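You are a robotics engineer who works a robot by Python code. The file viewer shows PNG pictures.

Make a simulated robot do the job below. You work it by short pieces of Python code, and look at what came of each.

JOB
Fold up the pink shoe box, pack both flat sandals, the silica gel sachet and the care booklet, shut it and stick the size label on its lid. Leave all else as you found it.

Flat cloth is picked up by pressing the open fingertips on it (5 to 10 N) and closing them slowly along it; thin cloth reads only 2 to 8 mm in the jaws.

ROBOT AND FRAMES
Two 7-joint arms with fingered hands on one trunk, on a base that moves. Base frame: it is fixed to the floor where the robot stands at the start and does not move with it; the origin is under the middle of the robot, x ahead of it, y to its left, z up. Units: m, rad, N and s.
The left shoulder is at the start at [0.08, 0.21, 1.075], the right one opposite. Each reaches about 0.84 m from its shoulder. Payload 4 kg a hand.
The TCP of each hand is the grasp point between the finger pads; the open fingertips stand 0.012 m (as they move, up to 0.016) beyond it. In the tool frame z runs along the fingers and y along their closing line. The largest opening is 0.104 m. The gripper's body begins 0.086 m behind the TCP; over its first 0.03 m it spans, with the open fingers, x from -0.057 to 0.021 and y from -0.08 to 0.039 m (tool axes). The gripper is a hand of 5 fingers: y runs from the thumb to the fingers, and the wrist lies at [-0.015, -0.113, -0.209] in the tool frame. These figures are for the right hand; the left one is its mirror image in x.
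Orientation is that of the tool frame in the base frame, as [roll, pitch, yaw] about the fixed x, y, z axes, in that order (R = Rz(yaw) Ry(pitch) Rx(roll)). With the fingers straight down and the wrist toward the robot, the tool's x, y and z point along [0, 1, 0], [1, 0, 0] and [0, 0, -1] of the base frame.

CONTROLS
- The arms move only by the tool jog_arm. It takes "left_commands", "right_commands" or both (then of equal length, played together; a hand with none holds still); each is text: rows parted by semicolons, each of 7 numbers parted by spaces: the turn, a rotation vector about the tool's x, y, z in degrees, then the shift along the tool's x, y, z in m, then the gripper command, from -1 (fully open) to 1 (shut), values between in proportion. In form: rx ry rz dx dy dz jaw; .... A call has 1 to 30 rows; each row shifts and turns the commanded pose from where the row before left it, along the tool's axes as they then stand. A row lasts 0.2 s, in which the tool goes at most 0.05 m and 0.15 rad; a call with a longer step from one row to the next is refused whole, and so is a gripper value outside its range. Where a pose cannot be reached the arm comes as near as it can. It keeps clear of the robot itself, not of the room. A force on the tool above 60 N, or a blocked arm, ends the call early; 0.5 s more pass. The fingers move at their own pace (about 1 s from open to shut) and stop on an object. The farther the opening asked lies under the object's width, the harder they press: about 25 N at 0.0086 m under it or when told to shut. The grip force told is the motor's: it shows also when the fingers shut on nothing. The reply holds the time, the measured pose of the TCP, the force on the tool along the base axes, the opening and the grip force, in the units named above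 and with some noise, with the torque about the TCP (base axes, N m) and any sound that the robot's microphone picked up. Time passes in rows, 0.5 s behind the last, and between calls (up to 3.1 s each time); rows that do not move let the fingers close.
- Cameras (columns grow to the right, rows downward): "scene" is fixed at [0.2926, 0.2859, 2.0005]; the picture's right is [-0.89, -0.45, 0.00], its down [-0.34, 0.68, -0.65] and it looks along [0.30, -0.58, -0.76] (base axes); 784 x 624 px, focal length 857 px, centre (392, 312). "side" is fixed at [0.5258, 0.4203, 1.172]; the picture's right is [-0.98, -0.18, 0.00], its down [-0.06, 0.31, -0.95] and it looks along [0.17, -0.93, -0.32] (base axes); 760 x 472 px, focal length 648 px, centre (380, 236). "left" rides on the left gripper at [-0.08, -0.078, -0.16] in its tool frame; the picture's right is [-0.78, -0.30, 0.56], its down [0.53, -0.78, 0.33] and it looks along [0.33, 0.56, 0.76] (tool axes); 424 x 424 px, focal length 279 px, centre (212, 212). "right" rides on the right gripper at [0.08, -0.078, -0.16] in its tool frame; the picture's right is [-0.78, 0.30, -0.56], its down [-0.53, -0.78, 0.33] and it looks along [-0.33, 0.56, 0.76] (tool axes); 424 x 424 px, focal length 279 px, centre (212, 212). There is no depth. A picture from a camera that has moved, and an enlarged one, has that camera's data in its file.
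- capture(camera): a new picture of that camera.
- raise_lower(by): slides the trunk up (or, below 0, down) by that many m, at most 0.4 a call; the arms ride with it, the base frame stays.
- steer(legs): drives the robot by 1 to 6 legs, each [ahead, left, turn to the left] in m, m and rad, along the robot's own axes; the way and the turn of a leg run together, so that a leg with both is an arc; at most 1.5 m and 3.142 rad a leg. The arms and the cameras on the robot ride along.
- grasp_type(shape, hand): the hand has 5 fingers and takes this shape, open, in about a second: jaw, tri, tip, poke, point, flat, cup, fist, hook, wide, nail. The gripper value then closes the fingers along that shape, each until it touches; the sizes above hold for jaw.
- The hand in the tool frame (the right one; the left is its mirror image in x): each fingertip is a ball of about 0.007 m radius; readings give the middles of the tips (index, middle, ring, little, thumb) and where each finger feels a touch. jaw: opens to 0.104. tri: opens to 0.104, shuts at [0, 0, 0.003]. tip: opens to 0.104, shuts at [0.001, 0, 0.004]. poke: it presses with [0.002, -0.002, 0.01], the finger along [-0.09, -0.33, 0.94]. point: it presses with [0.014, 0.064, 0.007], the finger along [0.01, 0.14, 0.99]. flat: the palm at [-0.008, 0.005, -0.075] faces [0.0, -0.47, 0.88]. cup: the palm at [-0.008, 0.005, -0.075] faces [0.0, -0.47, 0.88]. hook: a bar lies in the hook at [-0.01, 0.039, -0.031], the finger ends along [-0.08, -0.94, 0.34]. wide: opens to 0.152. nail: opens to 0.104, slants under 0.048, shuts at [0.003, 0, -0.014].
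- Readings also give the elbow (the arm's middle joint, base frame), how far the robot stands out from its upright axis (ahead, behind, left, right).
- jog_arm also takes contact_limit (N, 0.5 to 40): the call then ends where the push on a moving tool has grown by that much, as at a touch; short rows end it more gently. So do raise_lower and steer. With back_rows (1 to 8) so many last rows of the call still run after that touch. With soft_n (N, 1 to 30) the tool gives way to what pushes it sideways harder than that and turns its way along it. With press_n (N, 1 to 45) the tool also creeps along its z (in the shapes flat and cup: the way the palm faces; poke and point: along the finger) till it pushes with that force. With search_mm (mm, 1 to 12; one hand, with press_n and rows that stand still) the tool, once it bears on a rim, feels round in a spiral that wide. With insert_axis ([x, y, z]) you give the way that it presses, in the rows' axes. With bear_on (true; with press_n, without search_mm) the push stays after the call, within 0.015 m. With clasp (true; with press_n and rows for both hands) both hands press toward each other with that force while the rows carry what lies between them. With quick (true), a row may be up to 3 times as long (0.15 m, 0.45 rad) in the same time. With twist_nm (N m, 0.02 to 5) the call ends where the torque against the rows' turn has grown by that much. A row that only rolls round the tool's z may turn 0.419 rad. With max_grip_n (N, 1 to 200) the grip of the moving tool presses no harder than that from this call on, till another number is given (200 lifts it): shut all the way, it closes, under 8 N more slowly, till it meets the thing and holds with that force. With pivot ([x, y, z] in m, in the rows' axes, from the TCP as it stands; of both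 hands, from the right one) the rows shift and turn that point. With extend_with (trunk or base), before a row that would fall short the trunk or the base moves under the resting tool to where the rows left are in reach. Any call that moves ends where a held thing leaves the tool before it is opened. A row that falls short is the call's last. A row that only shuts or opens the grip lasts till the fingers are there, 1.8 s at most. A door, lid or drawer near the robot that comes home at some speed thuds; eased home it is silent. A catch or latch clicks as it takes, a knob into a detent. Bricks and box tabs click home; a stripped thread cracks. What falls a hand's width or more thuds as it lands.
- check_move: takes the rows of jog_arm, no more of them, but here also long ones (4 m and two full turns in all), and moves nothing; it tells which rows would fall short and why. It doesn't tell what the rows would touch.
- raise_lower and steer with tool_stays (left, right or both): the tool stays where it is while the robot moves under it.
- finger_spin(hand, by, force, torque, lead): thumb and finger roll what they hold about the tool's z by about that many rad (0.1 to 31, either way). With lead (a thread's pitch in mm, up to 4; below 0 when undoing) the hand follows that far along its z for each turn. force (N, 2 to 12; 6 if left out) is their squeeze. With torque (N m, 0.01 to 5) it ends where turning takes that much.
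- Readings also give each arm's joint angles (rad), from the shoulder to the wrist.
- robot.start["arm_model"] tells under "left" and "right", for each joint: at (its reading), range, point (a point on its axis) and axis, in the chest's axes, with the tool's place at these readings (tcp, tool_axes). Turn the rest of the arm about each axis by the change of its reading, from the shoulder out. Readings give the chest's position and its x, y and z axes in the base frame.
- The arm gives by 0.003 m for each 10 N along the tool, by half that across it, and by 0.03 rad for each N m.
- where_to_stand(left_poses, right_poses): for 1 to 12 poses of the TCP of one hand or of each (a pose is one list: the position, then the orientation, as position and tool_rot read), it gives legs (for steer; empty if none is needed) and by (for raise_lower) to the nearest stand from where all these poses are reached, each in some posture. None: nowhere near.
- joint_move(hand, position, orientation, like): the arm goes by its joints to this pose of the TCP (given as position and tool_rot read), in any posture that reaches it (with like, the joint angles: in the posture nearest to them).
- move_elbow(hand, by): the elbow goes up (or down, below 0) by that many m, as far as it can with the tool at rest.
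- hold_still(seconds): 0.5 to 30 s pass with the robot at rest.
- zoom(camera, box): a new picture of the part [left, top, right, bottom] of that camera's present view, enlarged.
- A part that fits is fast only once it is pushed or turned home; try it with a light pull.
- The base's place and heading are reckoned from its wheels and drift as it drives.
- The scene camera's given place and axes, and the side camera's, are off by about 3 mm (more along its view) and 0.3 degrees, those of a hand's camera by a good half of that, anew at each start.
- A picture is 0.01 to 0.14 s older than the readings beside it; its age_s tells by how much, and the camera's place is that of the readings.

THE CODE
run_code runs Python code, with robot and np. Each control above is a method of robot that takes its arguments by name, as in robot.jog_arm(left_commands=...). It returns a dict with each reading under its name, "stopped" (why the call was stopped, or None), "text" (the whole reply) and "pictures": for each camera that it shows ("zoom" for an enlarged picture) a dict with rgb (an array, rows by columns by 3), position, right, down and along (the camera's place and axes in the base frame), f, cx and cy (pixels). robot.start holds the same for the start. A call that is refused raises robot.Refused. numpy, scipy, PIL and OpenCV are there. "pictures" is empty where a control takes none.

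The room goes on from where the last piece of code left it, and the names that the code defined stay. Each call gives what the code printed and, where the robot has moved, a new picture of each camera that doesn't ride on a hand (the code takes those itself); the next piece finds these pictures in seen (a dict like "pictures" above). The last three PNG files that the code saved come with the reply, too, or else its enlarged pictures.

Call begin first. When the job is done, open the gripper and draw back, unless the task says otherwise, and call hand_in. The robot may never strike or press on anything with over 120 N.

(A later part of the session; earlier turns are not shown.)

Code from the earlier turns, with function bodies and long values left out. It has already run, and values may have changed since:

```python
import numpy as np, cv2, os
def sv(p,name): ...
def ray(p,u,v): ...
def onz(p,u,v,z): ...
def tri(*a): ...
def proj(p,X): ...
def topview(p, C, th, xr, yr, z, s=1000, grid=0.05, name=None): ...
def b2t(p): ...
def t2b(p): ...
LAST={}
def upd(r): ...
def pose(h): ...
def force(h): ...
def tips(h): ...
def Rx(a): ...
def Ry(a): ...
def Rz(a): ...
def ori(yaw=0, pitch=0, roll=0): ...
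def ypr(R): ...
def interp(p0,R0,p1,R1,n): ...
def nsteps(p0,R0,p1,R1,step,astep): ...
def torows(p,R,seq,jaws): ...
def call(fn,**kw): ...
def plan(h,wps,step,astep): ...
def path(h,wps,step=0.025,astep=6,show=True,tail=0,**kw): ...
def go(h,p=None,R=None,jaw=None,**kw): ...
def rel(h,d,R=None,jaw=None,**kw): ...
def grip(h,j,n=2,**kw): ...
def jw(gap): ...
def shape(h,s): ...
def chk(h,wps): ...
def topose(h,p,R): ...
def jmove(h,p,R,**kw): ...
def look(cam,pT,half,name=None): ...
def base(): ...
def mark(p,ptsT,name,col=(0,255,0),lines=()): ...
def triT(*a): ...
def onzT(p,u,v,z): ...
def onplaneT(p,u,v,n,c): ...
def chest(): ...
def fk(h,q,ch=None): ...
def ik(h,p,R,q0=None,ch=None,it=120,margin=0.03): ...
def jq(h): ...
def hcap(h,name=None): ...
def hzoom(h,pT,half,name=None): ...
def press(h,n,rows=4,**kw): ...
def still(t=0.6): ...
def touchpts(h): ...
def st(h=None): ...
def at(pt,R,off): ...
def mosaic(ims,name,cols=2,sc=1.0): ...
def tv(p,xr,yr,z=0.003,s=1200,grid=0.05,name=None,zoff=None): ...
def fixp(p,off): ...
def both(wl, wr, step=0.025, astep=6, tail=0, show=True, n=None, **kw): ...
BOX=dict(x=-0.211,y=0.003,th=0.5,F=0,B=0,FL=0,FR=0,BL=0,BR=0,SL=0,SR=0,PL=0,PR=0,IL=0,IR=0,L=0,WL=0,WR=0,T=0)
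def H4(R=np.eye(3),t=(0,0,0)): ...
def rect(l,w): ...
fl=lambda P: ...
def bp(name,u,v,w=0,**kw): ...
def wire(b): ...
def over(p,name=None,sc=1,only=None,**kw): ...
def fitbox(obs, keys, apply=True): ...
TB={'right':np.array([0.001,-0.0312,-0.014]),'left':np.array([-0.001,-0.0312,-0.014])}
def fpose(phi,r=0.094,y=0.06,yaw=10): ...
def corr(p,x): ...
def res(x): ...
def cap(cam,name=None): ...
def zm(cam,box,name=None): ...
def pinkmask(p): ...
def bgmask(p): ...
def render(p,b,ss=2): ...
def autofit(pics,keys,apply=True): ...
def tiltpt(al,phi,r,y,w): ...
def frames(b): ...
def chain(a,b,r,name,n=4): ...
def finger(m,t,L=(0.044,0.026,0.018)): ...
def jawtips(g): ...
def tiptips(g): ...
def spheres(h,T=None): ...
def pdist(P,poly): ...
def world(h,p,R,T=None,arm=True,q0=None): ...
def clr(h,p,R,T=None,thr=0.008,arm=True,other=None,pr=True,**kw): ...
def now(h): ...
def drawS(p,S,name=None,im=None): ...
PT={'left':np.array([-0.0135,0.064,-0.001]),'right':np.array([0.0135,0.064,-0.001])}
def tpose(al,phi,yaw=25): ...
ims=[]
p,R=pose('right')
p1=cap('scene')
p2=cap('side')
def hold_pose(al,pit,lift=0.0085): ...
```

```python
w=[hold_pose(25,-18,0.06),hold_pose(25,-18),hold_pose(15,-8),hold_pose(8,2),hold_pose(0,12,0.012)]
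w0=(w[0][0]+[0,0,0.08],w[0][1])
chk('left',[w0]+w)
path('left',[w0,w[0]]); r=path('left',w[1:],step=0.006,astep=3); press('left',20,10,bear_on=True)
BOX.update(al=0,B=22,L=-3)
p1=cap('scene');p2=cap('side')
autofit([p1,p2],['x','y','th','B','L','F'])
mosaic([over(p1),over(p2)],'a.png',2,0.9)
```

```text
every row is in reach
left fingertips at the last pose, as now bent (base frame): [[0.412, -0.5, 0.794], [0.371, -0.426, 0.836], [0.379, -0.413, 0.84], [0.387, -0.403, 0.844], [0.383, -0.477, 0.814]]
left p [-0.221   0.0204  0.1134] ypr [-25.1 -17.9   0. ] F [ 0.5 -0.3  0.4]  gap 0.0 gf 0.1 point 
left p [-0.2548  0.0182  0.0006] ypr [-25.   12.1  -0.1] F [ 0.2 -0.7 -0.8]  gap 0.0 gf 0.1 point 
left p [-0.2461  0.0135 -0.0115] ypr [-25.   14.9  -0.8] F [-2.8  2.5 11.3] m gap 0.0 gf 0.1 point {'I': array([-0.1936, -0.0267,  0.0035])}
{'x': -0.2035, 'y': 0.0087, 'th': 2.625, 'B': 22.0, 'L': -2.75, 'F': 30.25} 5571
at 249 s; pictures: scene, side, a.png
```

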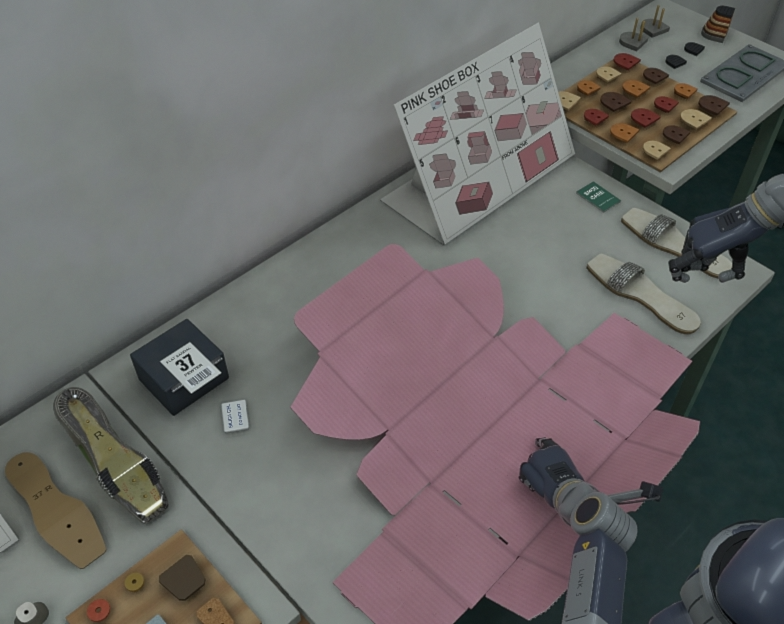

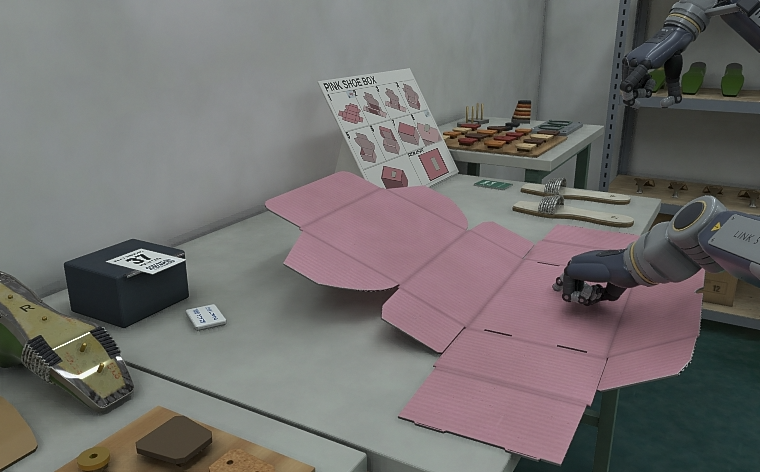

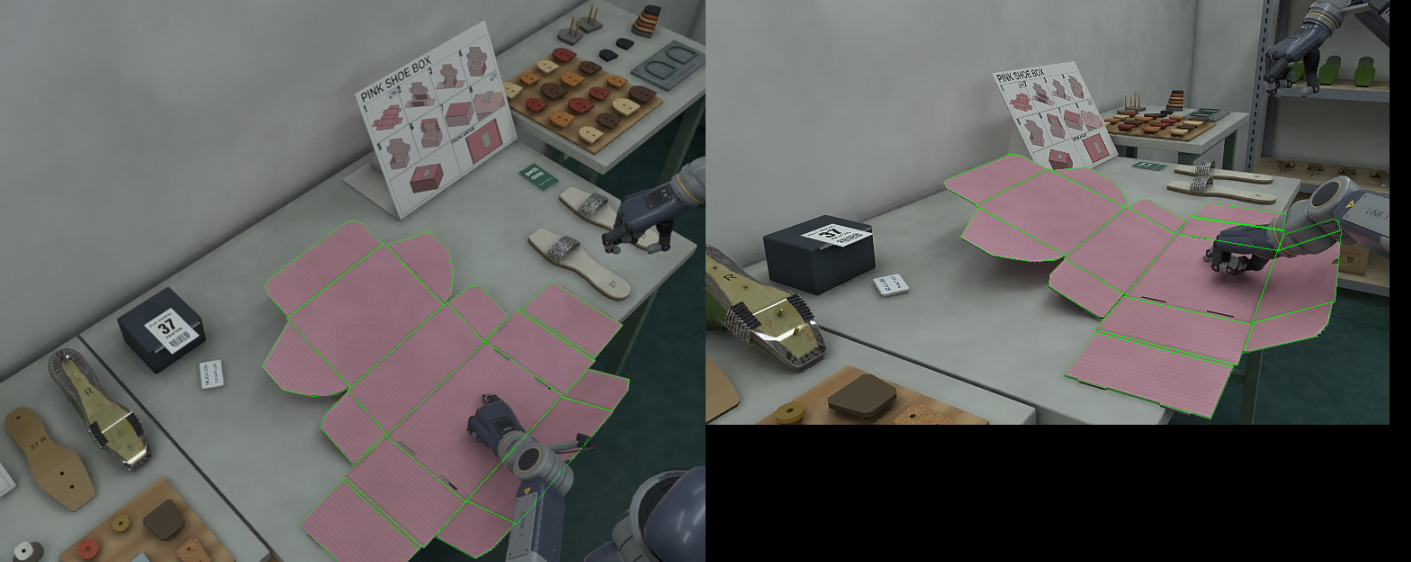

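```python
still()
def frm(a,b):
    a=np.array(a,float);a/=np.linalg.norm(a);b=np.array(b,float);b-=a*(a@b);b/=np.linalg.norm(b);return np.array([a,b,np.cross(a,b)]).T
MT={'right':np.array([-0.011,0.059,0.004]),'left':np.array([0.011,0.059,0.004])}
def lidpose(B,L,psi,y=-0.160,v=0.095,w=-0.0085,eps=5,lag=0):
    f=frames(dict(BOX,B=B,L=L))['L']; f2=frames(dict(BOX,B=B-lag,L=L))['L']
    ps,e=np.radians(psi),np.radians(eps)
    d=f2[:3,:3]@np.array([np.sin(ps)*np.cos(e),np.cos(ps)*np.cos(e),np.sin(e)])
    R=frm(d,f2[:3,2])@frm([0,0.42,0.91],[0,-0.91,0.42]).T
    return (at((f@np.array([v,y,w,1]))[:3],R,MT['right']),R)
J=jawtips(0.104)
for psi in (0,20,35):
    w=lidpose(22,-3,psi,w=-0.015); clr('right',*w,J,thr=0.02)
    print('   wrist',w[0]+w[1]@np.array([-0.015,-0.113,-0.209]))
def stand(L=None,Rr=None):
    kw={}
    if L: kw['left_poses']=[sum(topose('left',*w[:2]),[]) for w in L]
    if Rr: kw['right_poses']=[sum(topose('right',*w[:2]),[]) for w in Rr]
    r=robot.where_to_stand(**kw); print(r['text']); return r
for psi in (20,35):
  r=stand([pose('left')],[lidpose(22,-3,psi,w=-0.015),lidpose(60,10,10),lidpose(90,12,0),lidpose(118,12,-20,lag=15)])
```

```text
left p [-0.2461  0.0121 -0.0126] ypr [-25.2  15.2  -0.9] F [-2.9  3.  20. ] m gap 0.0 gf 0.1 point {'I': array([-0.1949, -0.0277,  0.0017])}
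right p [-0.2529 -0.3025  0.2409] ypr [49.7  0.1 -0.2] F [-0.1 -0.3  0.1] m gap 0.045 gf 0.1 nail 
r [ 0.081 -0.171  0.108] [ 63.  -55.2 145.3] M3/WR:7 I3/WR:7 M2/WR:8 M1/WR:9 R3/WR:10 I2/WR:12 I1/WR:14 knuck/WR:15 R2/WR:15 R1/WR:15 IK!0.138
   wrist [ 0.0795 -0.4091  0.0978]
r [ 0.07  -0.174  0.104] [ 49.1 -49.9 151.6] M3/WR:7 I3/WR:7 M2/WR:8 M1/WR:9 R3/WR:10 I2/WR:12 I1/WR:13 knuck/WR:14 R2/WR:15 R1/WR:15 IK!0.092
   wrist [-0.0084 -0.3954  0.0678]
r [ 0.061 -0.173  0.101] [ 39.  -46.7 157.1] wrist/table:-4 M3/WR:7 wrist/IR:7 I3/WR:7 M2/WR:8 M1/WR:9 R3/WR:10 I2/WR:11 palm/BR:13 I1/WR:13 IK!0.060
   wrist [-0.0686 -0.3646  0.0476]
legs: [[0.225, -0.075, 0.0]]
by: -0.1
legs: [[0.15, -0.075, 0.0]]
by: -0.1
at 250 s; pictures: scene, side
```

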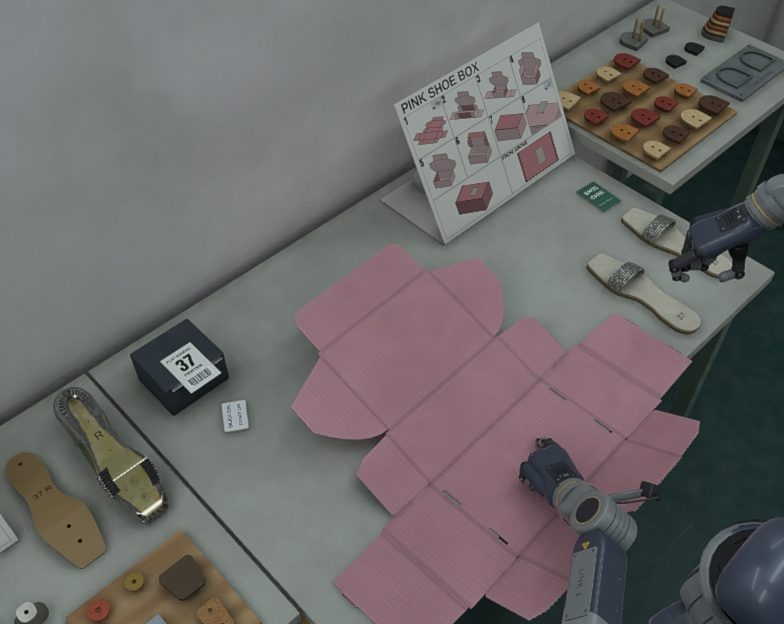

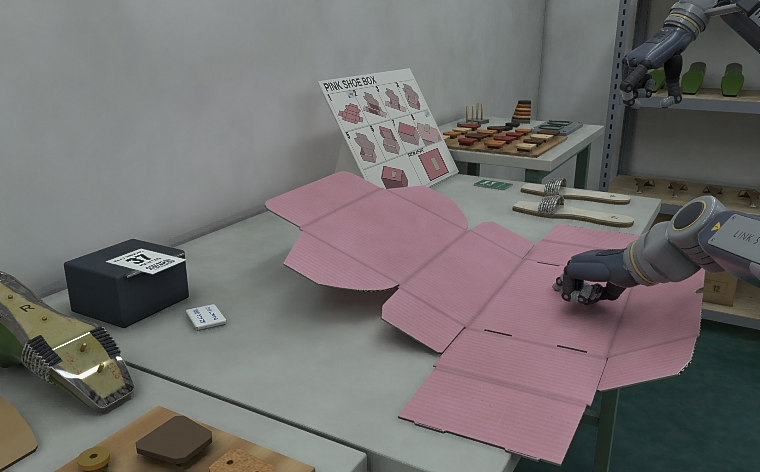

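```python
def wingthumb(B,L,yaw=70,pit=28,u=0.080,v=0.10,w=-0.0095,lag=0,WR=0):
    f=frames(dict(BOX,B=B,L=L,WR=WR)); f2=frames(dict(BOX,B=B-lag,L=L))['L']
    R=f2[:3,:3]@ori(yaw,pit)
    return (at((f['WR']@np.array([u,v,w,1]))[:3],R,TB['right']),R)
o=now('left')
for yaw in (55,70):
  for B,L,lag in ((22,-3,0),(50,5,0),(75,6,10),(95,7,15),(118,8,25)):
    clr('right',*wingthumb(B,L,yaw,lag=lag),'nail',thr=0.012,other=o,B=B,L=L)
  r=stand([pose('left')],[wingthumb(B,L,yaw,lag=lag) for B,L,lag in ((22,-3,0),(50,5,0),(75,6,10),(95,7,15),(118,8,25))])
```

```text
r [ 0.108 -0.161  0.074] [ 68.4  37.5 -19.6] T2/WR:-1 T3/WR:-0 T1/WR:5 I3/WR:10 IK!0.041
r [ 0.036 -0.164  0.177] [100.   43.2 -66.9] T2/WR:-1 T3/WR:-0 T1/WR:5 I3/WR:10
r [-0.05  -0.168  0.221] [113.7  39.2 -87.6] T2/WR:-2 T3/WR:-1 I3/WR:4 T1/WR:6 R2/WR:9 M2/WR:9 R3/WR:10 M3/WR:10
r [-0.129 -0.172  0.227] [ 124.1   32.  -105.2] T2/WR:-3 T3/WR:-2 I3/WR:1 R2/WR:6 M2/WR:7 R3/WR:7 T1/WR:7 M3/WR:8 R1/WR:11
r [-0.214 -0.176  0.201] [ 130.2   24.1 -118.3] I3/WR:-6 T2/WR:-6 T3/WR:-5 cam/IR:-1 cam/PR:-1 R2/WR:0 cam/SR:0 R3/WR:1 M2/WR:1 M3/WR:2 IK!0.028
legs: [[0.15, 0.0, 0.0]]
by: -0.1
r [ 0.1   -0.157  0.071] [ 83.5  32.8 -21.4] T3/WR:-0 T2/WR:2 T1/WR:10 I3/WR:10 IK!0.064
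r [ 0.032 -0.16   0.171] [106.9  31.1 -64. ] T3/WR:-0 T2/WR:2 T1/WR:10 I3/WR:10
r [-0.053 -0.164  0.214] [115.2  26.  -81.3] T3/WR:-0 T2/WR:0 I3/WR:7 R2/WR:9 R3/WR:10 M2/WR:10 T1/WR:11 M3/WR:11
r [-0.129 -0.167  0.22 ] [121.3  19.  -96.9] T3/WR:-1 T2/WR:-0 I3/WR:4 R2/WR:6 R3/WR:7 M2/WR:8 M3/WR:9 R1/WR:10 T1/WR:11
r [-0.212 -0.171  0.194] [ 124.6   11.9 -109.5] T3/WR:-2 T2/WR:-1 R2/WR:-1 I3/WR:-0 R3/WR:0 R1/WR:3 M2/WR:3 M3/WR:4 L2/WR:9 L3/WR:10 IK!0.039
legs: [[0.225, -0.075, 0.0]]
by: 0.0
at 250 s; pictures: scene, side
```

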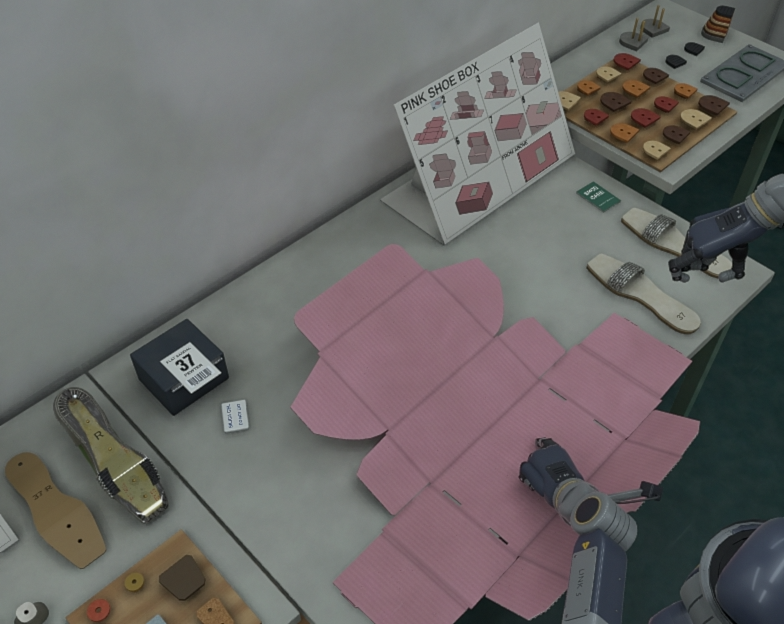

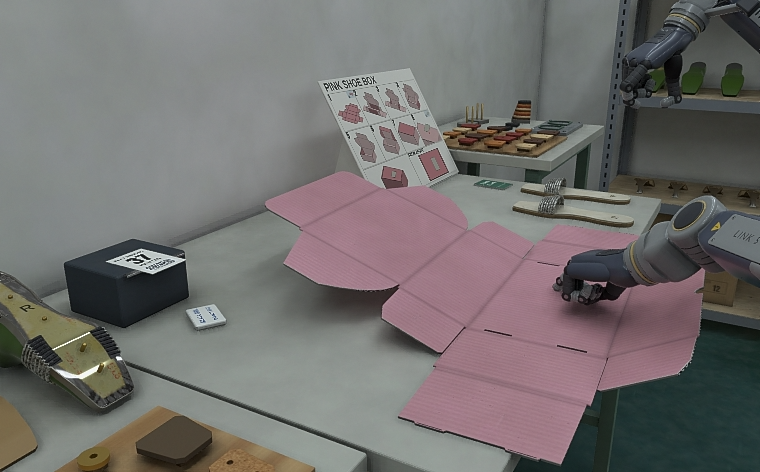

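```python
call('steer',legs=[[0.045,0,0]],tool_stays='left'); st(); print(base())
still()
p1=cap('scene');p2=cap('side')
autofit([p1,p2],['x','y','th','B','L','F'])
kw=dict(yaw=48,u=0.074,v=0.078)
SEQ=((22,-3,0),(30,0,0),(40,2,0),(50,3,0),(60,3,3),(70,3,6),(80,3,10))
o=now('left')
W=[wingthumb(B,L,lag=lag,WR=0 if B==22 else 8,**kw) for B,L,lag in SEQ]
for w,(B,L,lag) in zip(W,SEQ): clr('right',*w,'nail',thr=0.012,other=o,B=B,L=L,WR=0 if B==22 else 8)
w0=wingthumb(BOX['B'],BOX['L'],48,u=0.074,v=0.078,w=-0.014); wpre=wingthumb(BOX['B'],BOX['L'],48,u=0.110,v=0.050,w=-0.014)
clr('right',*w0,'nail');clr('right',*wpre,'nail')
chk('right',[(wpre[0]+[-0.03,0,0.08],wpre[1]),wpre,w0]+W[1:])
```

```text
left p [-0.2442  0.0113 -0.0113] ypr [-24.7  15.3  -1.2] F [ 3.  -1.1 23.1]  gap 0.0 gf 0.2 point {'I': array([-0.1942, -0.0275,  0.0031])}
right p [-0.2089 -0.3034  0.2396] ypr [49.7  0.1 -0.1] F [ 0.2 -1.  -0.2]  gap 0.045 gf 0.1 nail 
(array([-0.6167,  0.0074]), np.float64(-0.03371697854504461), 1.2259)
left p [-0.2441  0.0115 -0.0112] ypr [-24.7  15.3  -1.2] F [ 3.5  0.6 22.4] m gap 0.0 gf 0.1 point {'I': array([-0.194 , -0.0267,  0.0039])}
right p [-0.209  -0.3034  0.2396] ypr [49.7  0.1 -0.1] F [ 0.1  0.6 -0.4] m gap 0.045 gf 0.0 nail 
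{'x': -0.2035, 'y': 0.0087, 'th': 2.625, 'B': 22.0, 'L': -2.75, 'F': 30.25} 5751
r [ 0.09  -0.158  0.067] [ 60.9  39.5 -18.3] T3/WR:-0 T2/WR:1 T1/WR:10 I3/WR:10
r [ 0.071 -0.16   0.108] [ 69.7  44.6 -31.4] T3/WR:-0 T2/WR:3 T1/WR:11
r [ 0.048 -0.161  0.14 ] [ 81.8  48.1 -48.1] T3/WR:-0 T2/WR:3 T1/WR:11
r [ 0.02  -0.162  0.166] [ 94.3  49.  -64.7] T3/WR:-0 T2/WR:3 T1/WR:11
r [-0.009 -0.164  0.185] [102.2  48.3 -75.3] T3/WR:-0 T2/WR:3 T1/WR:10 R2/WR:11
r [-0.042 -0.165  0.199] [109.7  46.7 -85.3] T3/WR:-0 T2/WR:2 R2/WR:10 T1/WR:10 R3/WR:11 I3/WR:12
r [-0.075 -0.167  0.207] [115.5  44.6 -93.4] T3/WR:-0 T2/WR:1 R2/WR:8 R3/WR:9 I3/WR:9 T1/WR:10 M2/WR:10 L2/WR:11 M3/WR:11 L3/WR:12
r [ 0.091 -0.158  0.064] [ 61.1  39.6 -18.6] T2/WR:4 T3/WR:4 I3/WR:6
r [ 0.066 -0.195  0.054] [ 61.1  39.6 -18.6] I3/WR:6
every row is in reach
right fingertips at the last pose, as now bent (base frame): [[0.471, -0.66, 1.007], [0.441, -0.693, 0.988], [0.434, -0.707, 0.997], [0.428, -0.717, 1.004], [0.475, -0.703, 0.964]]
at 252 s; pictures: scene, side
```

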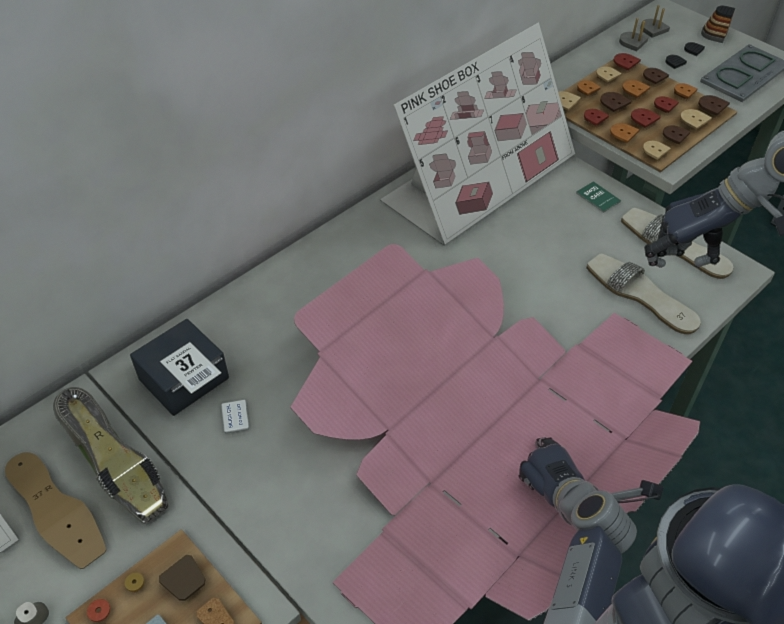

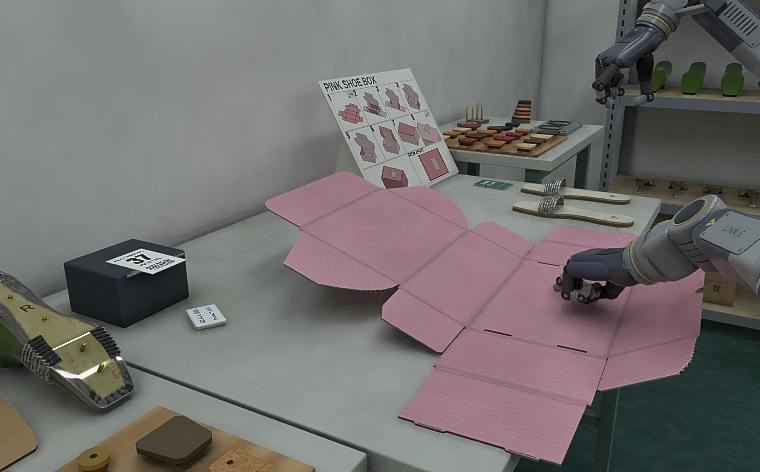

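```python
path('right',[(wpre[0]+[-0.03,0,0.08],wpre[1])]); path('right',[wpre],step=0.012); print(jq('right'),b2t(LAST['right_elbow']))
a=over(hcap('right'),sc=1.5); b=over(look('scene',wpre[0],0.1)); mosaic([a,b],'a.png')
```

```text
right p [ 0.0372 -0.1948  0.1362] ypr [ 60.9  39.4 -18.6] F [ 0.4 -0.4 -0.8]  gap 0.045 gf 0.1 nail 
right p [ 0.0657 -0.1944  0.0534] ypr [ 61.4  39.5 -18.6] F [-0.1 -1.1  0.5]  gap 0.045 gf 0.1 nail 
[ 0.469  0.82  -0.496  0.417  1.936 -1.033 -2.138] [-0.3593 -0.3077  0.2221]
at 257 s; pictures: scene, side, a.png
```

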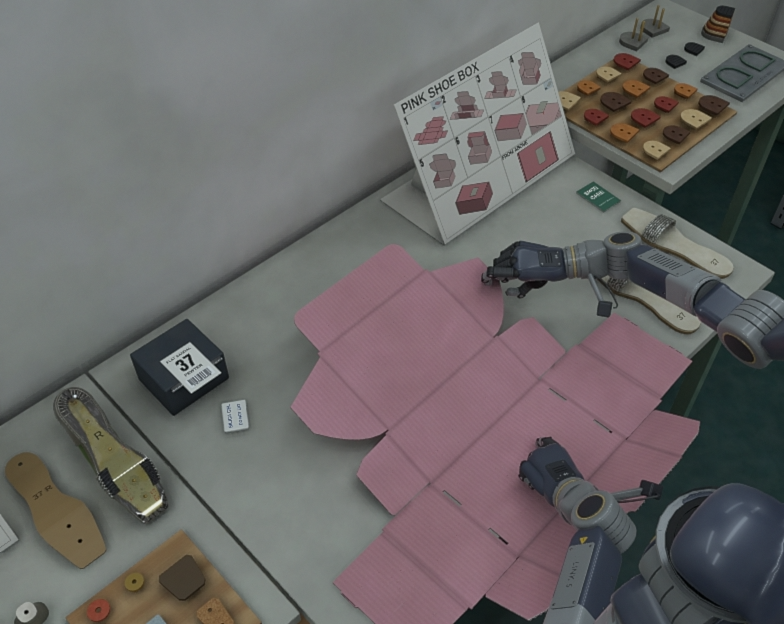

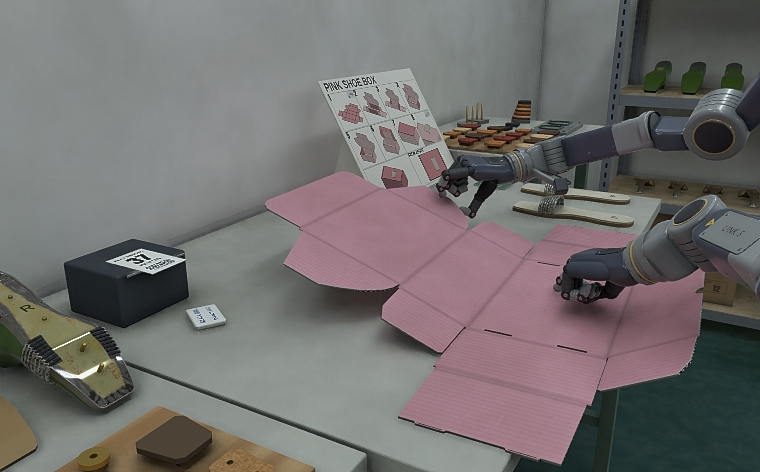

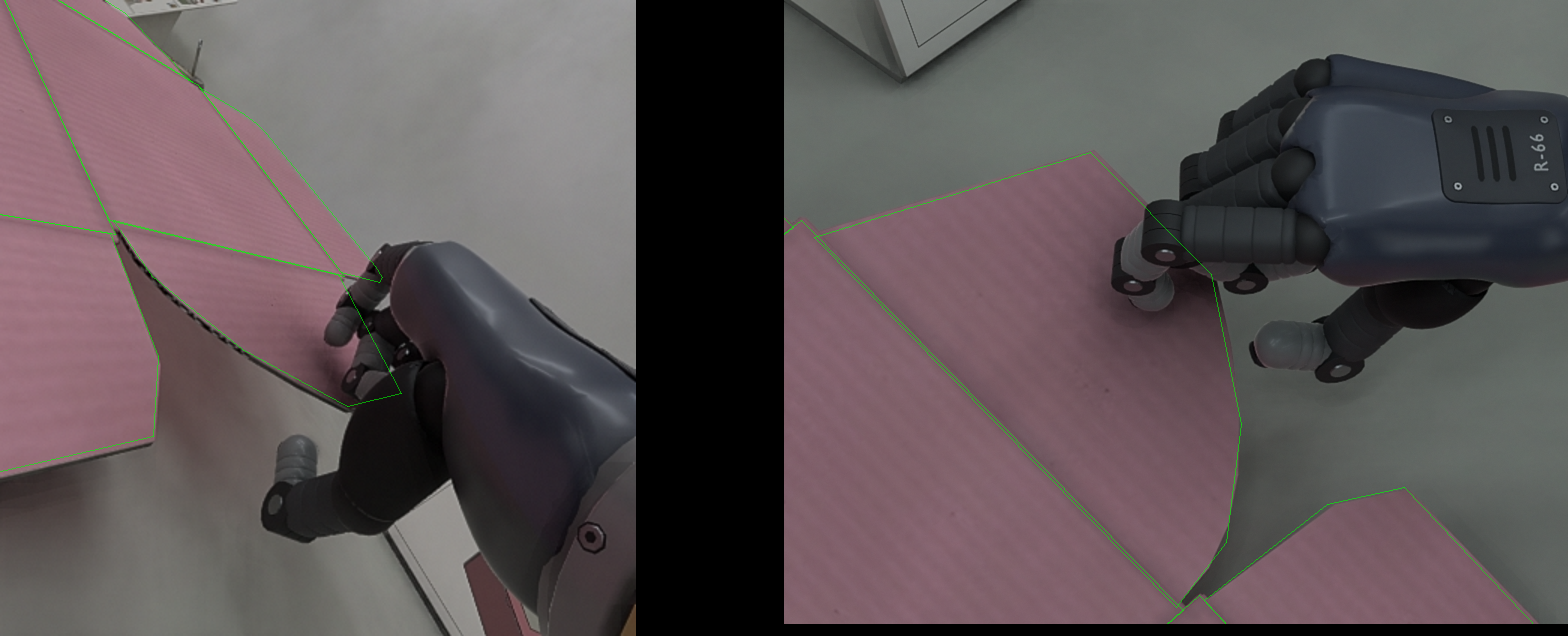

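```python
path('right',[w0],step=0.006,tail=2)
ims=[]
for ww in (W[1:2],W[2:4],W[4:5],W[5:7]):
    r=path('right',ww,step=0.008,astep=3,tail=4); print(jq('right'))
    ims.append(look('side',[-0.05,0.0,0.15],0.22))
    if r['stopped'] or np.linalg.norm(LAST['_last']['right_mean force'])>4: break
st('left'); mosaic(ims,'a.png',2,0.8)
```

```text
right p [ 0.092  -0.1603  0.0622] ypr [ 61.4  40.1 -18.6] F [-1.5 -1.7 -0.8] m gap 0.045 gf 0.0 nail {'T': array([ 0.0594, -0.2021,  0.0613])}
right p [ 0.0701 -0.1585  0.1099] ypr [ 69.2  44.6 -31.1] F [-1.2 -2.4 -1.1] m gap 0.0466 gf 0.0 nail {'T': array([ 0.0372, -0.2006,  0.1024])}
[ 0.473  0.7   -0.48   0.712  1.951 -0.942 -2.159]
right p [ 0.0216 -0.1621  0.1644] ypr [ 94.3  48.8 -64.6] F [ 0.1 -0.4 -1.5] m gap 0.0468 gf 0.0 nail {'T': array([ 0.0049, -0.1866,  0.1491])}
[ 0.529  0.483 -0.349  0.962  2.072 -1.114 -2.519]
right p [-0.0116 -0.1625  0.1848] ypr [102.4  48.3 -75.5] F [ 0.9 -0.4 -1.3] m gap 0.0464 gf 0.0 nail {'T': array([-0.0259, -0.1861,  0.1675])}
[ 0.59   0.389 -0.361  1.08   2.114 -1.18  -2.601]
right p [-0.0749 -0.1648  0.2077] ypr [115.4  44.5 -93.1] F [ 1.4 -0.3 -0.4] m gap 0.046 gf 0.2 nail {'T': array([-0.0853, -0.1873,  0.1868])}
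[ 0.648  0.229 -0.3    1.218  2.154 -1.372 -2.756]
left p [-0.245   0.0114 -0.0101] ypr [-24.8  15.4  -1.1] F [ 3.5 -0.6 22.2] m gap 0.0001 gf 0.1 point {'I': array([-0.1958, -0.0273,  0.0028])}
at 270 s; pictures: scene, side, a.png
```

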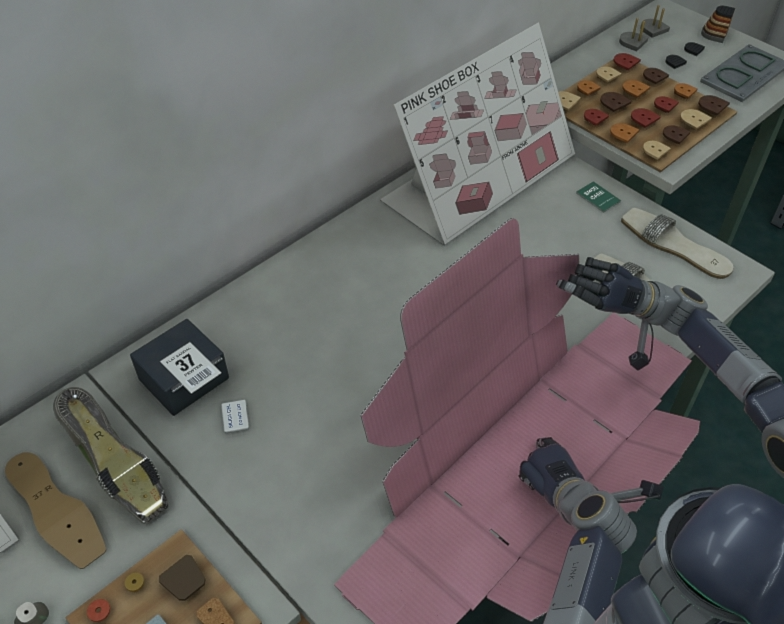

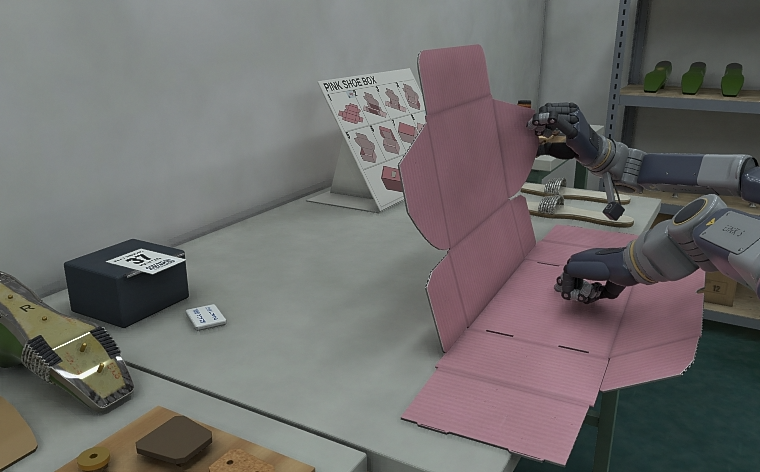

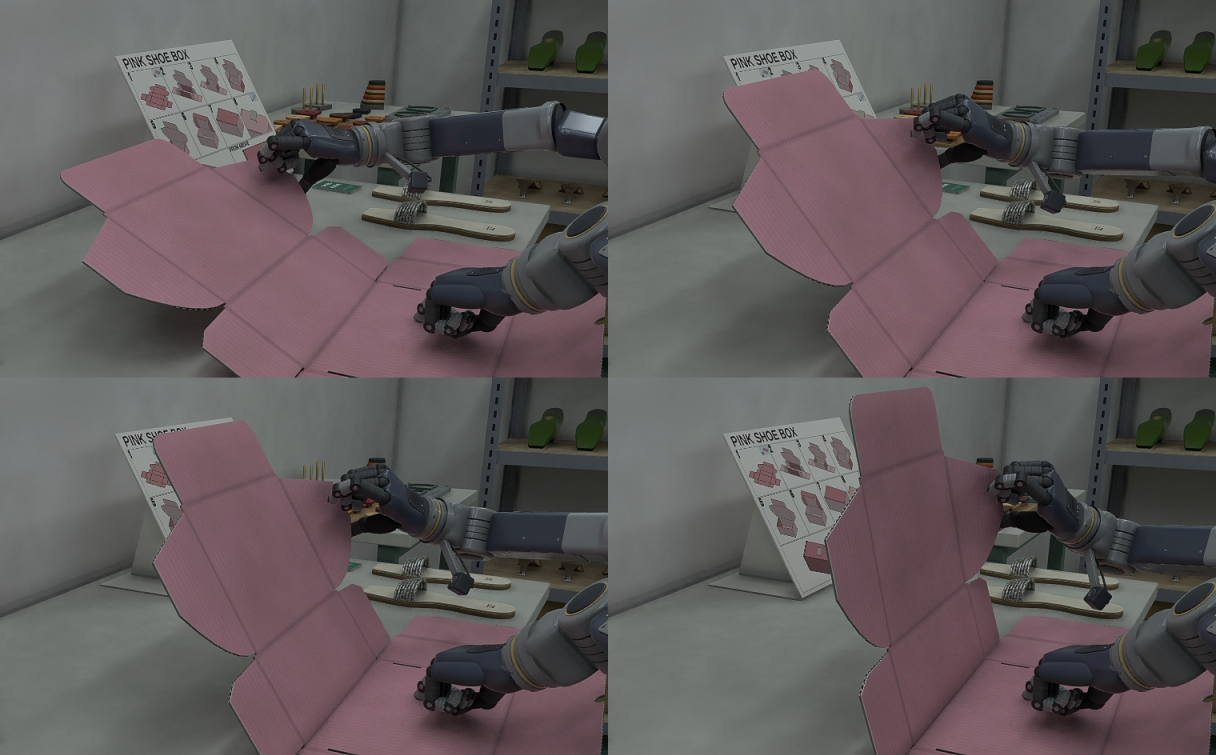

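```python
BOX.update(B=80,L=3,WR=8)
p1=cap('scene');p2=cap('side')
autofit([p1,p2],['x','y','th','B','L','WR'])
mosaic([over(p1),over(p2)],'a.png',2,0.9)
o=now('left')
for B in (100,118):
  for yaw,pit,lag in ((48,34,25),(60,36,25),(70,36,25),(70,42,35),(85,40,25),(60,44,40)):
    print(B,yaw,pit,lag,end=' ')
    w=wingthumb(B,3,yaw,pit,u=0.076,v=0.078,lag=lag*(B-70)/48,WR=8); clr('right',*w,'nail',thr=0.012,other=o,B=B,L=3,WR=8); print('     ',ik('right',*w)[0])
```

```text
{'x': -0.2047, 'y': 0.0074, 'th': 2.9375, 'B': 72.5, 'L': 5.0, 'WR': 25.25} 4905
100 48 34 25 r [-0.149 -0.173  0.205] [ 133.8   35.4 -114.3] T3/WR:-0 T2/WR:2 R2/WR:6 R3/WR:7 cam/SR:8 cam/PR:8 cam/IR:9 L2/WR:9 M2/WR:10 L3/WR:10
      [ 0.2979  0.1922  0.2535  1.0845  2.1456 -1.8433 -2.972 ]
100 60 36 25 r [-0.15  -0.169  0.2  ] [ 132.    25.5 -106.5] T3/WR:-0 T2/WR:4 R2/WR:6 R3/WR:7 L2/WR:7 L3/WR:8 M2/WR:11 T1/WR:12
      [ 0.2006  0.2514  0.457   1.1332  1.9003 -1.9403 -2.972 ]
100 70 36 25 r [-0.151 -0.167  0.194] [130.   17.7 -99.9] T3/WR:-0 T2/WR:5 R2/WR:7 L2/WR:7 R3/WR:8 L3/WR:8 T1/WR:11
      [ 0.155   0.2773  0.5488  1.2182  1.7256 -1.9771 -2.972 ]
100 70 42 35 r [-0.153 -0.168  0.195] [134.6  20.8 -96.8] T3/WR:-0 L2/WR:2 L3/WR:3 R2/WR:3 R3/WR:4 T2/WR:6 L1/WR:9 M2/WR:11 T1/WR:12
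      [ 0.7809  0.3199 -0.3168  1.1593  1.9606 -1.8753 -2.9279]
100 85 40 25 r [-0.154 -0.165  0.186] [132.9   5.5 -91.2] T3/WR:-0 T2/WR:8 L2/WR:8 R2/WR:8 L3/WR:9 R3/WR:9 IK!0.007
      [ 0.478   0.3186  0.1218  1.3038  1.6293 -1.9771 -2.972 ]
100 60 44 40 r [-0.152 -0.17   0.201] [ 137.1   29.8 -102.7] T3/WR:-0 L2/WR:1 R2/WR:1 L3/WR:2 R3/WR:2 T2/WR:5 L1/WR:6 M2/WR:9 M3/WR:10 R1/WR:11
      [ 0.7498  0.3022 -0.3006  1.0848  2.0951 -1.8716 -2.8901]
118 48 34 25 r [-0.206 -0.176  0.184] [ 137.8   29.6 -121.8] cam/SR:-26 cam/PR:-25 cam/IR:-18 cam/table:-8 wrist/IR:-5 T3/WR:-1 cam/FR:-0 R2/WR:-0 T2/WR:-0 R3/WR:1 IK!0.028
      [-0.0426  0.0748  0.6905  1.1802  2.1511 -1.9771 -2.972 ]
118 60 36 25 r [-0.207 -0.172  0.178] [ 134.8   19.9 -113.6] cam/IR:-16 cam/table:-8 T3/WR:-0 L2/WR:0 R2/WR:0 cam/PR:1 L3/WR:1 R3/WR:1 T2/WR:2 L1/WR:3 IK!0.037
      [ 0.4632  0.0877  0.1924  1.2843  2.01   -1.9771 -2.972 ]
118 70 36 25 r [-0.206 -0.169  0.173] [ 131.8   12.3 -106.9] cam/IR:-1 L2/WR:-0 T3/WR:-0 R2/WR:1 L3/WR:1 R3/WR:2 T2/WR:4 L1/WR:4 cam/table:5 M2/WR:8 IK!0.040
      [ 0.5787  0.1005  0.0932  1.3799  1.8766 -1.9771 -2.972 ]
118 70 42 35 r [-0.208 -0.17   0.174] [ 135.9   17.5 -100.7] L2/WR:-9 L3/WR:-8 R2/WR:-6 R3/WR:-5 L1/WR:-4 T3/WR:-0 R1/WR:3 T2/WR:4 M2/WR:4 M3/WR:5 IK!0.013
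      [ 1.0545  0.1811 -0.4941  1.2755  1.9432 -1.9771 -2.972 ]
118 85 40 25 r [-0.208 -0.168  0.164] [133.2  -0.  -97.8] T3/WR:-0 L2/WR:-0 L3/WR:1 R2/WR:2 R3/WR:3 T2/WR:7 L1/WR:8 M2/WR:11 IK!0.045
      [ 0.9738  0.172  -0.3661  1.4916  1.7359 -1.9771 -2.972 ]
118 60 44 40 r [-0.207 -0.173  0.18 ] [ 138.3   27.6 -105.1] R2/WR:-9 R3/WR:-8 L2/WR:-7 L3/WR:-5 L1/WR:-4 R1/WR:-3 T3/WR:-0 M2/WR:1 M3/WR:2 T2/WR:2
      [ 1.0909  0.192  -0.5874  1.1467  2.101  -1.9771 -2.9684]
at 270 s; pictures: a.png
```

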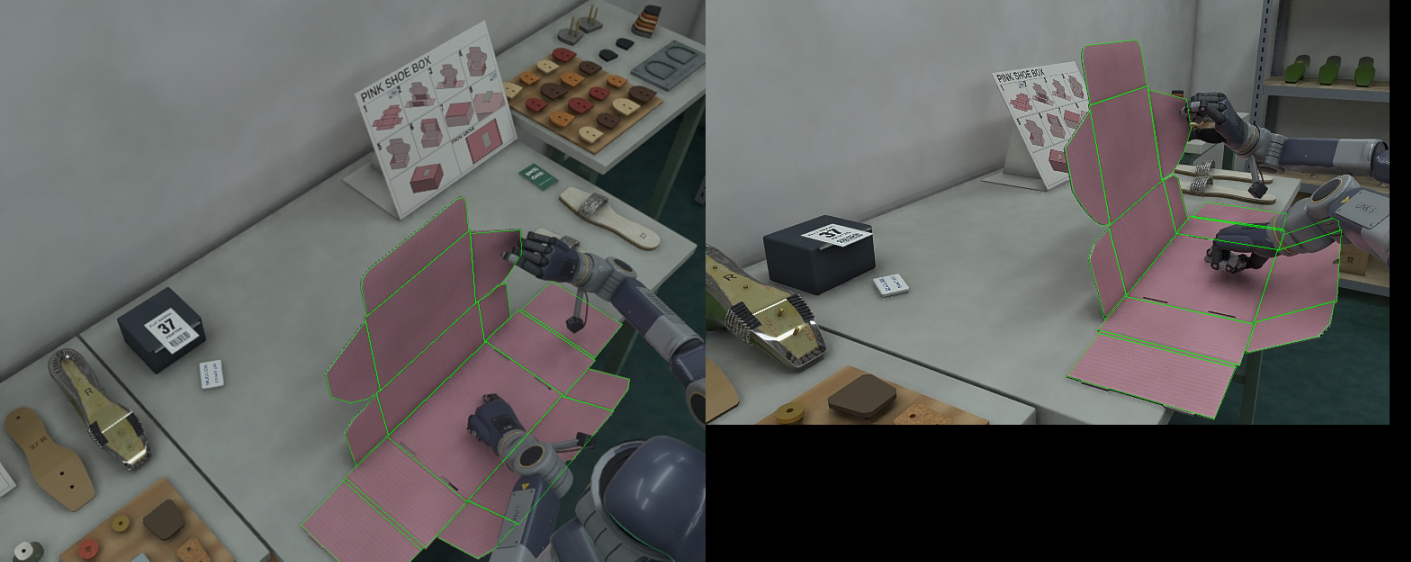

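```python
path('right',[W[5],W[4],W[3],wingthumb(44,-1,48,u=0.076,v=0.076,WR=5)],step=0.01,astep=4,tail=2)
BOX.update(B=46,L=-1,WR=3)
p1=cap('scene');p2=cap('side')
autofit([p1,p2],['x','y','th','B','L','WR'])
mosaic([over(p1),over(p2)],'a.png',2,0.9)
```

```text
right p [ 0.0431 -0.1663  0.1436] ypr [ 82.9  48.2 -49.4] F [ 0.3 -0.3 -0.5] m gap 0.0446 gf 0.2 nail 
{'x': -0.2047, 'y': 0.0077, 'th': 2.9375, 'B': 40.25, 'L': 1.0, 'WR': 15.5} 4555
at 273 s; pictures: scene, side, a.png
```

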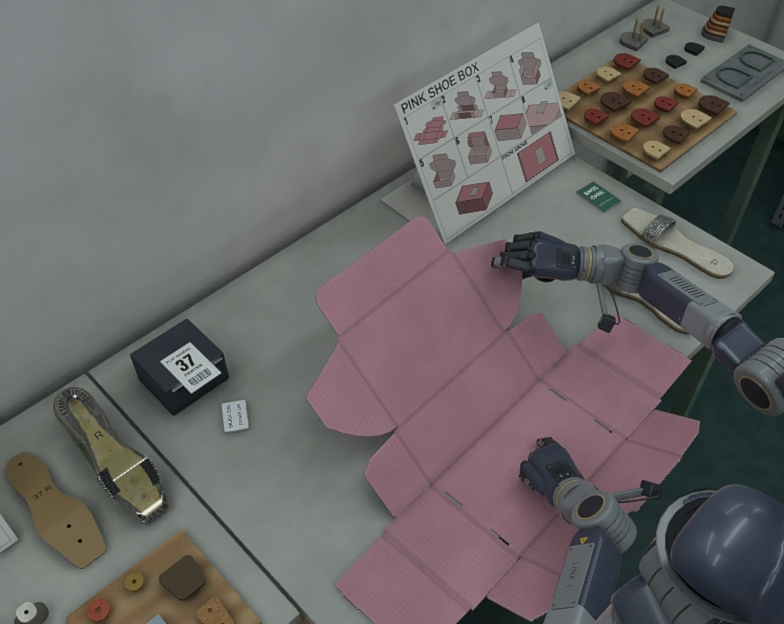

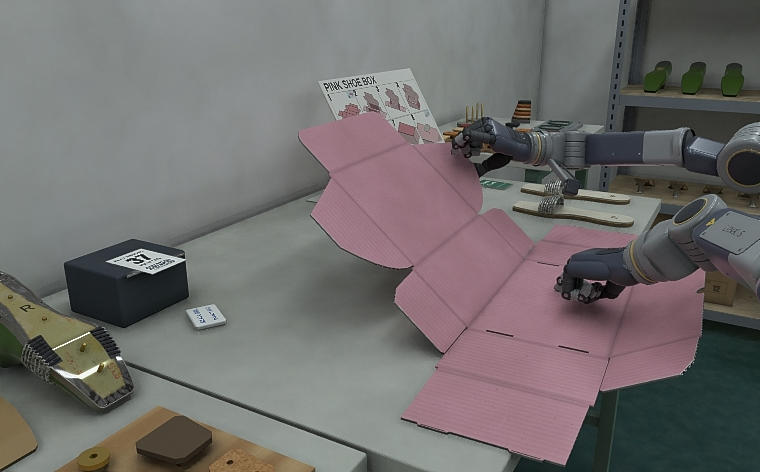

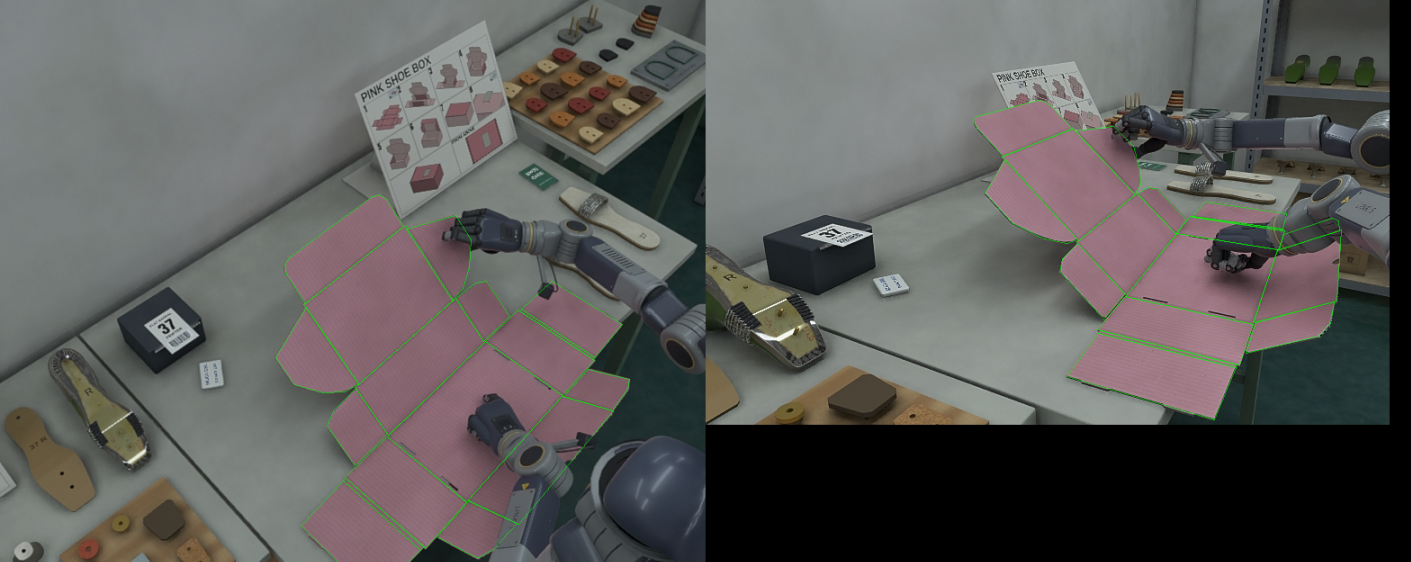

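```python
w=wingthumb(40,-1,48,u=0.078,v=0.076,WR=8); w2=wingthumb(40,-1,48,u=0.125,v=0.045,WR=8)
path('right',[w,w2,(w2[0]+[-0.05,-0.08,0.04],)],step=0.012)
p1=cap('scene');p2=cap('side')
autofit([p1,p2],['x','y','th','B','L','WR'])
mosaic([over(p1),over(p2)],'a.png',2,0.9)
o=now('left')
for psi in (0,15,30):
  for B,L,lag in ((BOX['B'],BOX['L'],-15),(60,4,-5),(90,5,0),(118,5,15)):
    w=lidpose(B,L,psi if B<70 else psi-15,lag=lag,eps=0); clr('right',*w,J,thr=0.012,other=o,B=B,L=L); print('    ',ik('right',*w,q0=[0.8,0.9,-1.2,1.3,0.5,-1,0.5])[0],w[0]+w[1]@np.array([-0.015,-0.113,-0.209]))
```

```text
right p [-0.0255 -0.2918  0.1594] ypr [ 79.5  47.6 -44.3] F [1.1 0.4 0.7]  gap 0.0446 gf 0.0 nail 
{'x': -0.2044, 'y': 0.0079, 'th': 2.9375, 'B': 34.25, 'L': -0.5, 'WR': 13.5} 4517
r [ 0.033 -0.169  0.149] [ 34.5 -36.8 110.2] I3/WR:3 M3/WR:7 I2/WR:9 M2/WR:10 IK!0.060
     [ 0.3954  1.0858 -0.4929  0.0649  1.8114 -1.5759  0.2603] [ 0.024  -0.4064  0.148 ]
r [-0.049 -0.173  0.204] [ 29.2 -19.   99.1] I3/WR:6 M3/WR:7 M2/WR:10 R3/WR:11
     [ 0.4808  1.0615 -0.6437  0.17    2.015  -1.7513 -0.0328] [-0.0559 -0.4105  0.1952]
r [-0.16  -0.175  0.216] [26.8 -1.7 74.3] I3/WR:6 M3/WR:7 M2/WR:10 R3/WR:11
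     [ 1.0307  0.7363 -0.9307  1.1801  1.9088 -1.5926 -0.0569] [-0.1666 -0.4082  0.2616]
r [-0.256 -0.18   0.18 ] [27.2 10.2 69. ] M3/WR:7 R3/WR:7 I3/WR:10 M2/WR:11
     [ 1.5192  0.4962 -1.2018  1.4571  1.8635 -1.6736 -0.3126] [-0.2724 -0.4136  0.2204]
r [ 0.028 -0.171  0.144] [ 31.2 -31.1 122. ] I3/WR:4 M3/WR:7 M2/WR:11 I2/WR:11 IK!0.049
     [ 0.4063  0.9823 -0.4254  0.0649  1.9733 -1.5449  0.2437] [-0.0217 -0.3987  0.0964]
r [-0.051 -0.175  0.197] [ 27.5 -13.  112.3] M3/WR:7 I3/WR:7 R3/WR:10 M2/WR:10 IK!0.003
     [ 0.4505  0.9872 -0.5653  0.0649  2.1737 -1.7879 -0.0877] [-0.0809 -0.4017  0.1312]
r [-0.159 -0.178  0.209] [27.8  4.5 87.9] M3/WR:7 I3/WR:7 R3/WR:10 M2/WR:10
     [ 0.95    0.6956 -0.8809  0.9499  2.0992 -1.6784 -0.1976] [-0.1602 -0.4159  0.1931]
r [-0.253 -0.183  0.174] [28.8 16.3 82.2] R3/WR:5 M3/WR:7 M2/WR:10 L3/WR:11 I3/WR:11
     [ 1.358   0.4979 -1.1291  1.1796  2.0602 -1.7788 -0.4425] [-0.2508 -0.4205  0.1549]
r [ 0.023 -0.171  0.138] [ 26.8 -26.2 133.5] wrist/table:-3 I3/WR:6 M3/WR:7 M2/WR:12 R3/WR:12 IK!0.039
     [ 0.3867  0.8774 -0.348   0.0649  2.1474 -1.5158  0.2117] [-0.065  -0.3734  0.0486]
r [-0.054 -0.175  0.189] [ 24.4  -7.5 125.4] M3/WR:7 I3/WR:8 R3/WR:9 M2/WR:10 IK!0.008
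     [ 0.4228  0.8732 -0.4783  0.0649  2.3335 -1.7962 -0.0872] [-0.1051 -0.3754  0.0718]
r [-0.158 -0.18   0.202] [ 27.3  10.8 101.6] M3/WR:7 I3/WR:8 R3/WR:9 M2/WR:10
     [ 0.8108  0.6815 -0.8144  0.6826  2.2918 -1.8051 -0.3194] [-0.1548 -0.4055  0.1248]
r [-0.251 -0.185  0.166] [28.9 22.6 95.8] R3/WR:4 M3/WR:7 L3/WR:8 M2/WR:9 R2/WR:11
     [ 1.1362  0.5178 -1.0491  0.8762  2.2604 -1.9182 -0.5615] [-0.2301 -0.4094  0.0897]
at 277 s; pictures: scene, side, a.png
```

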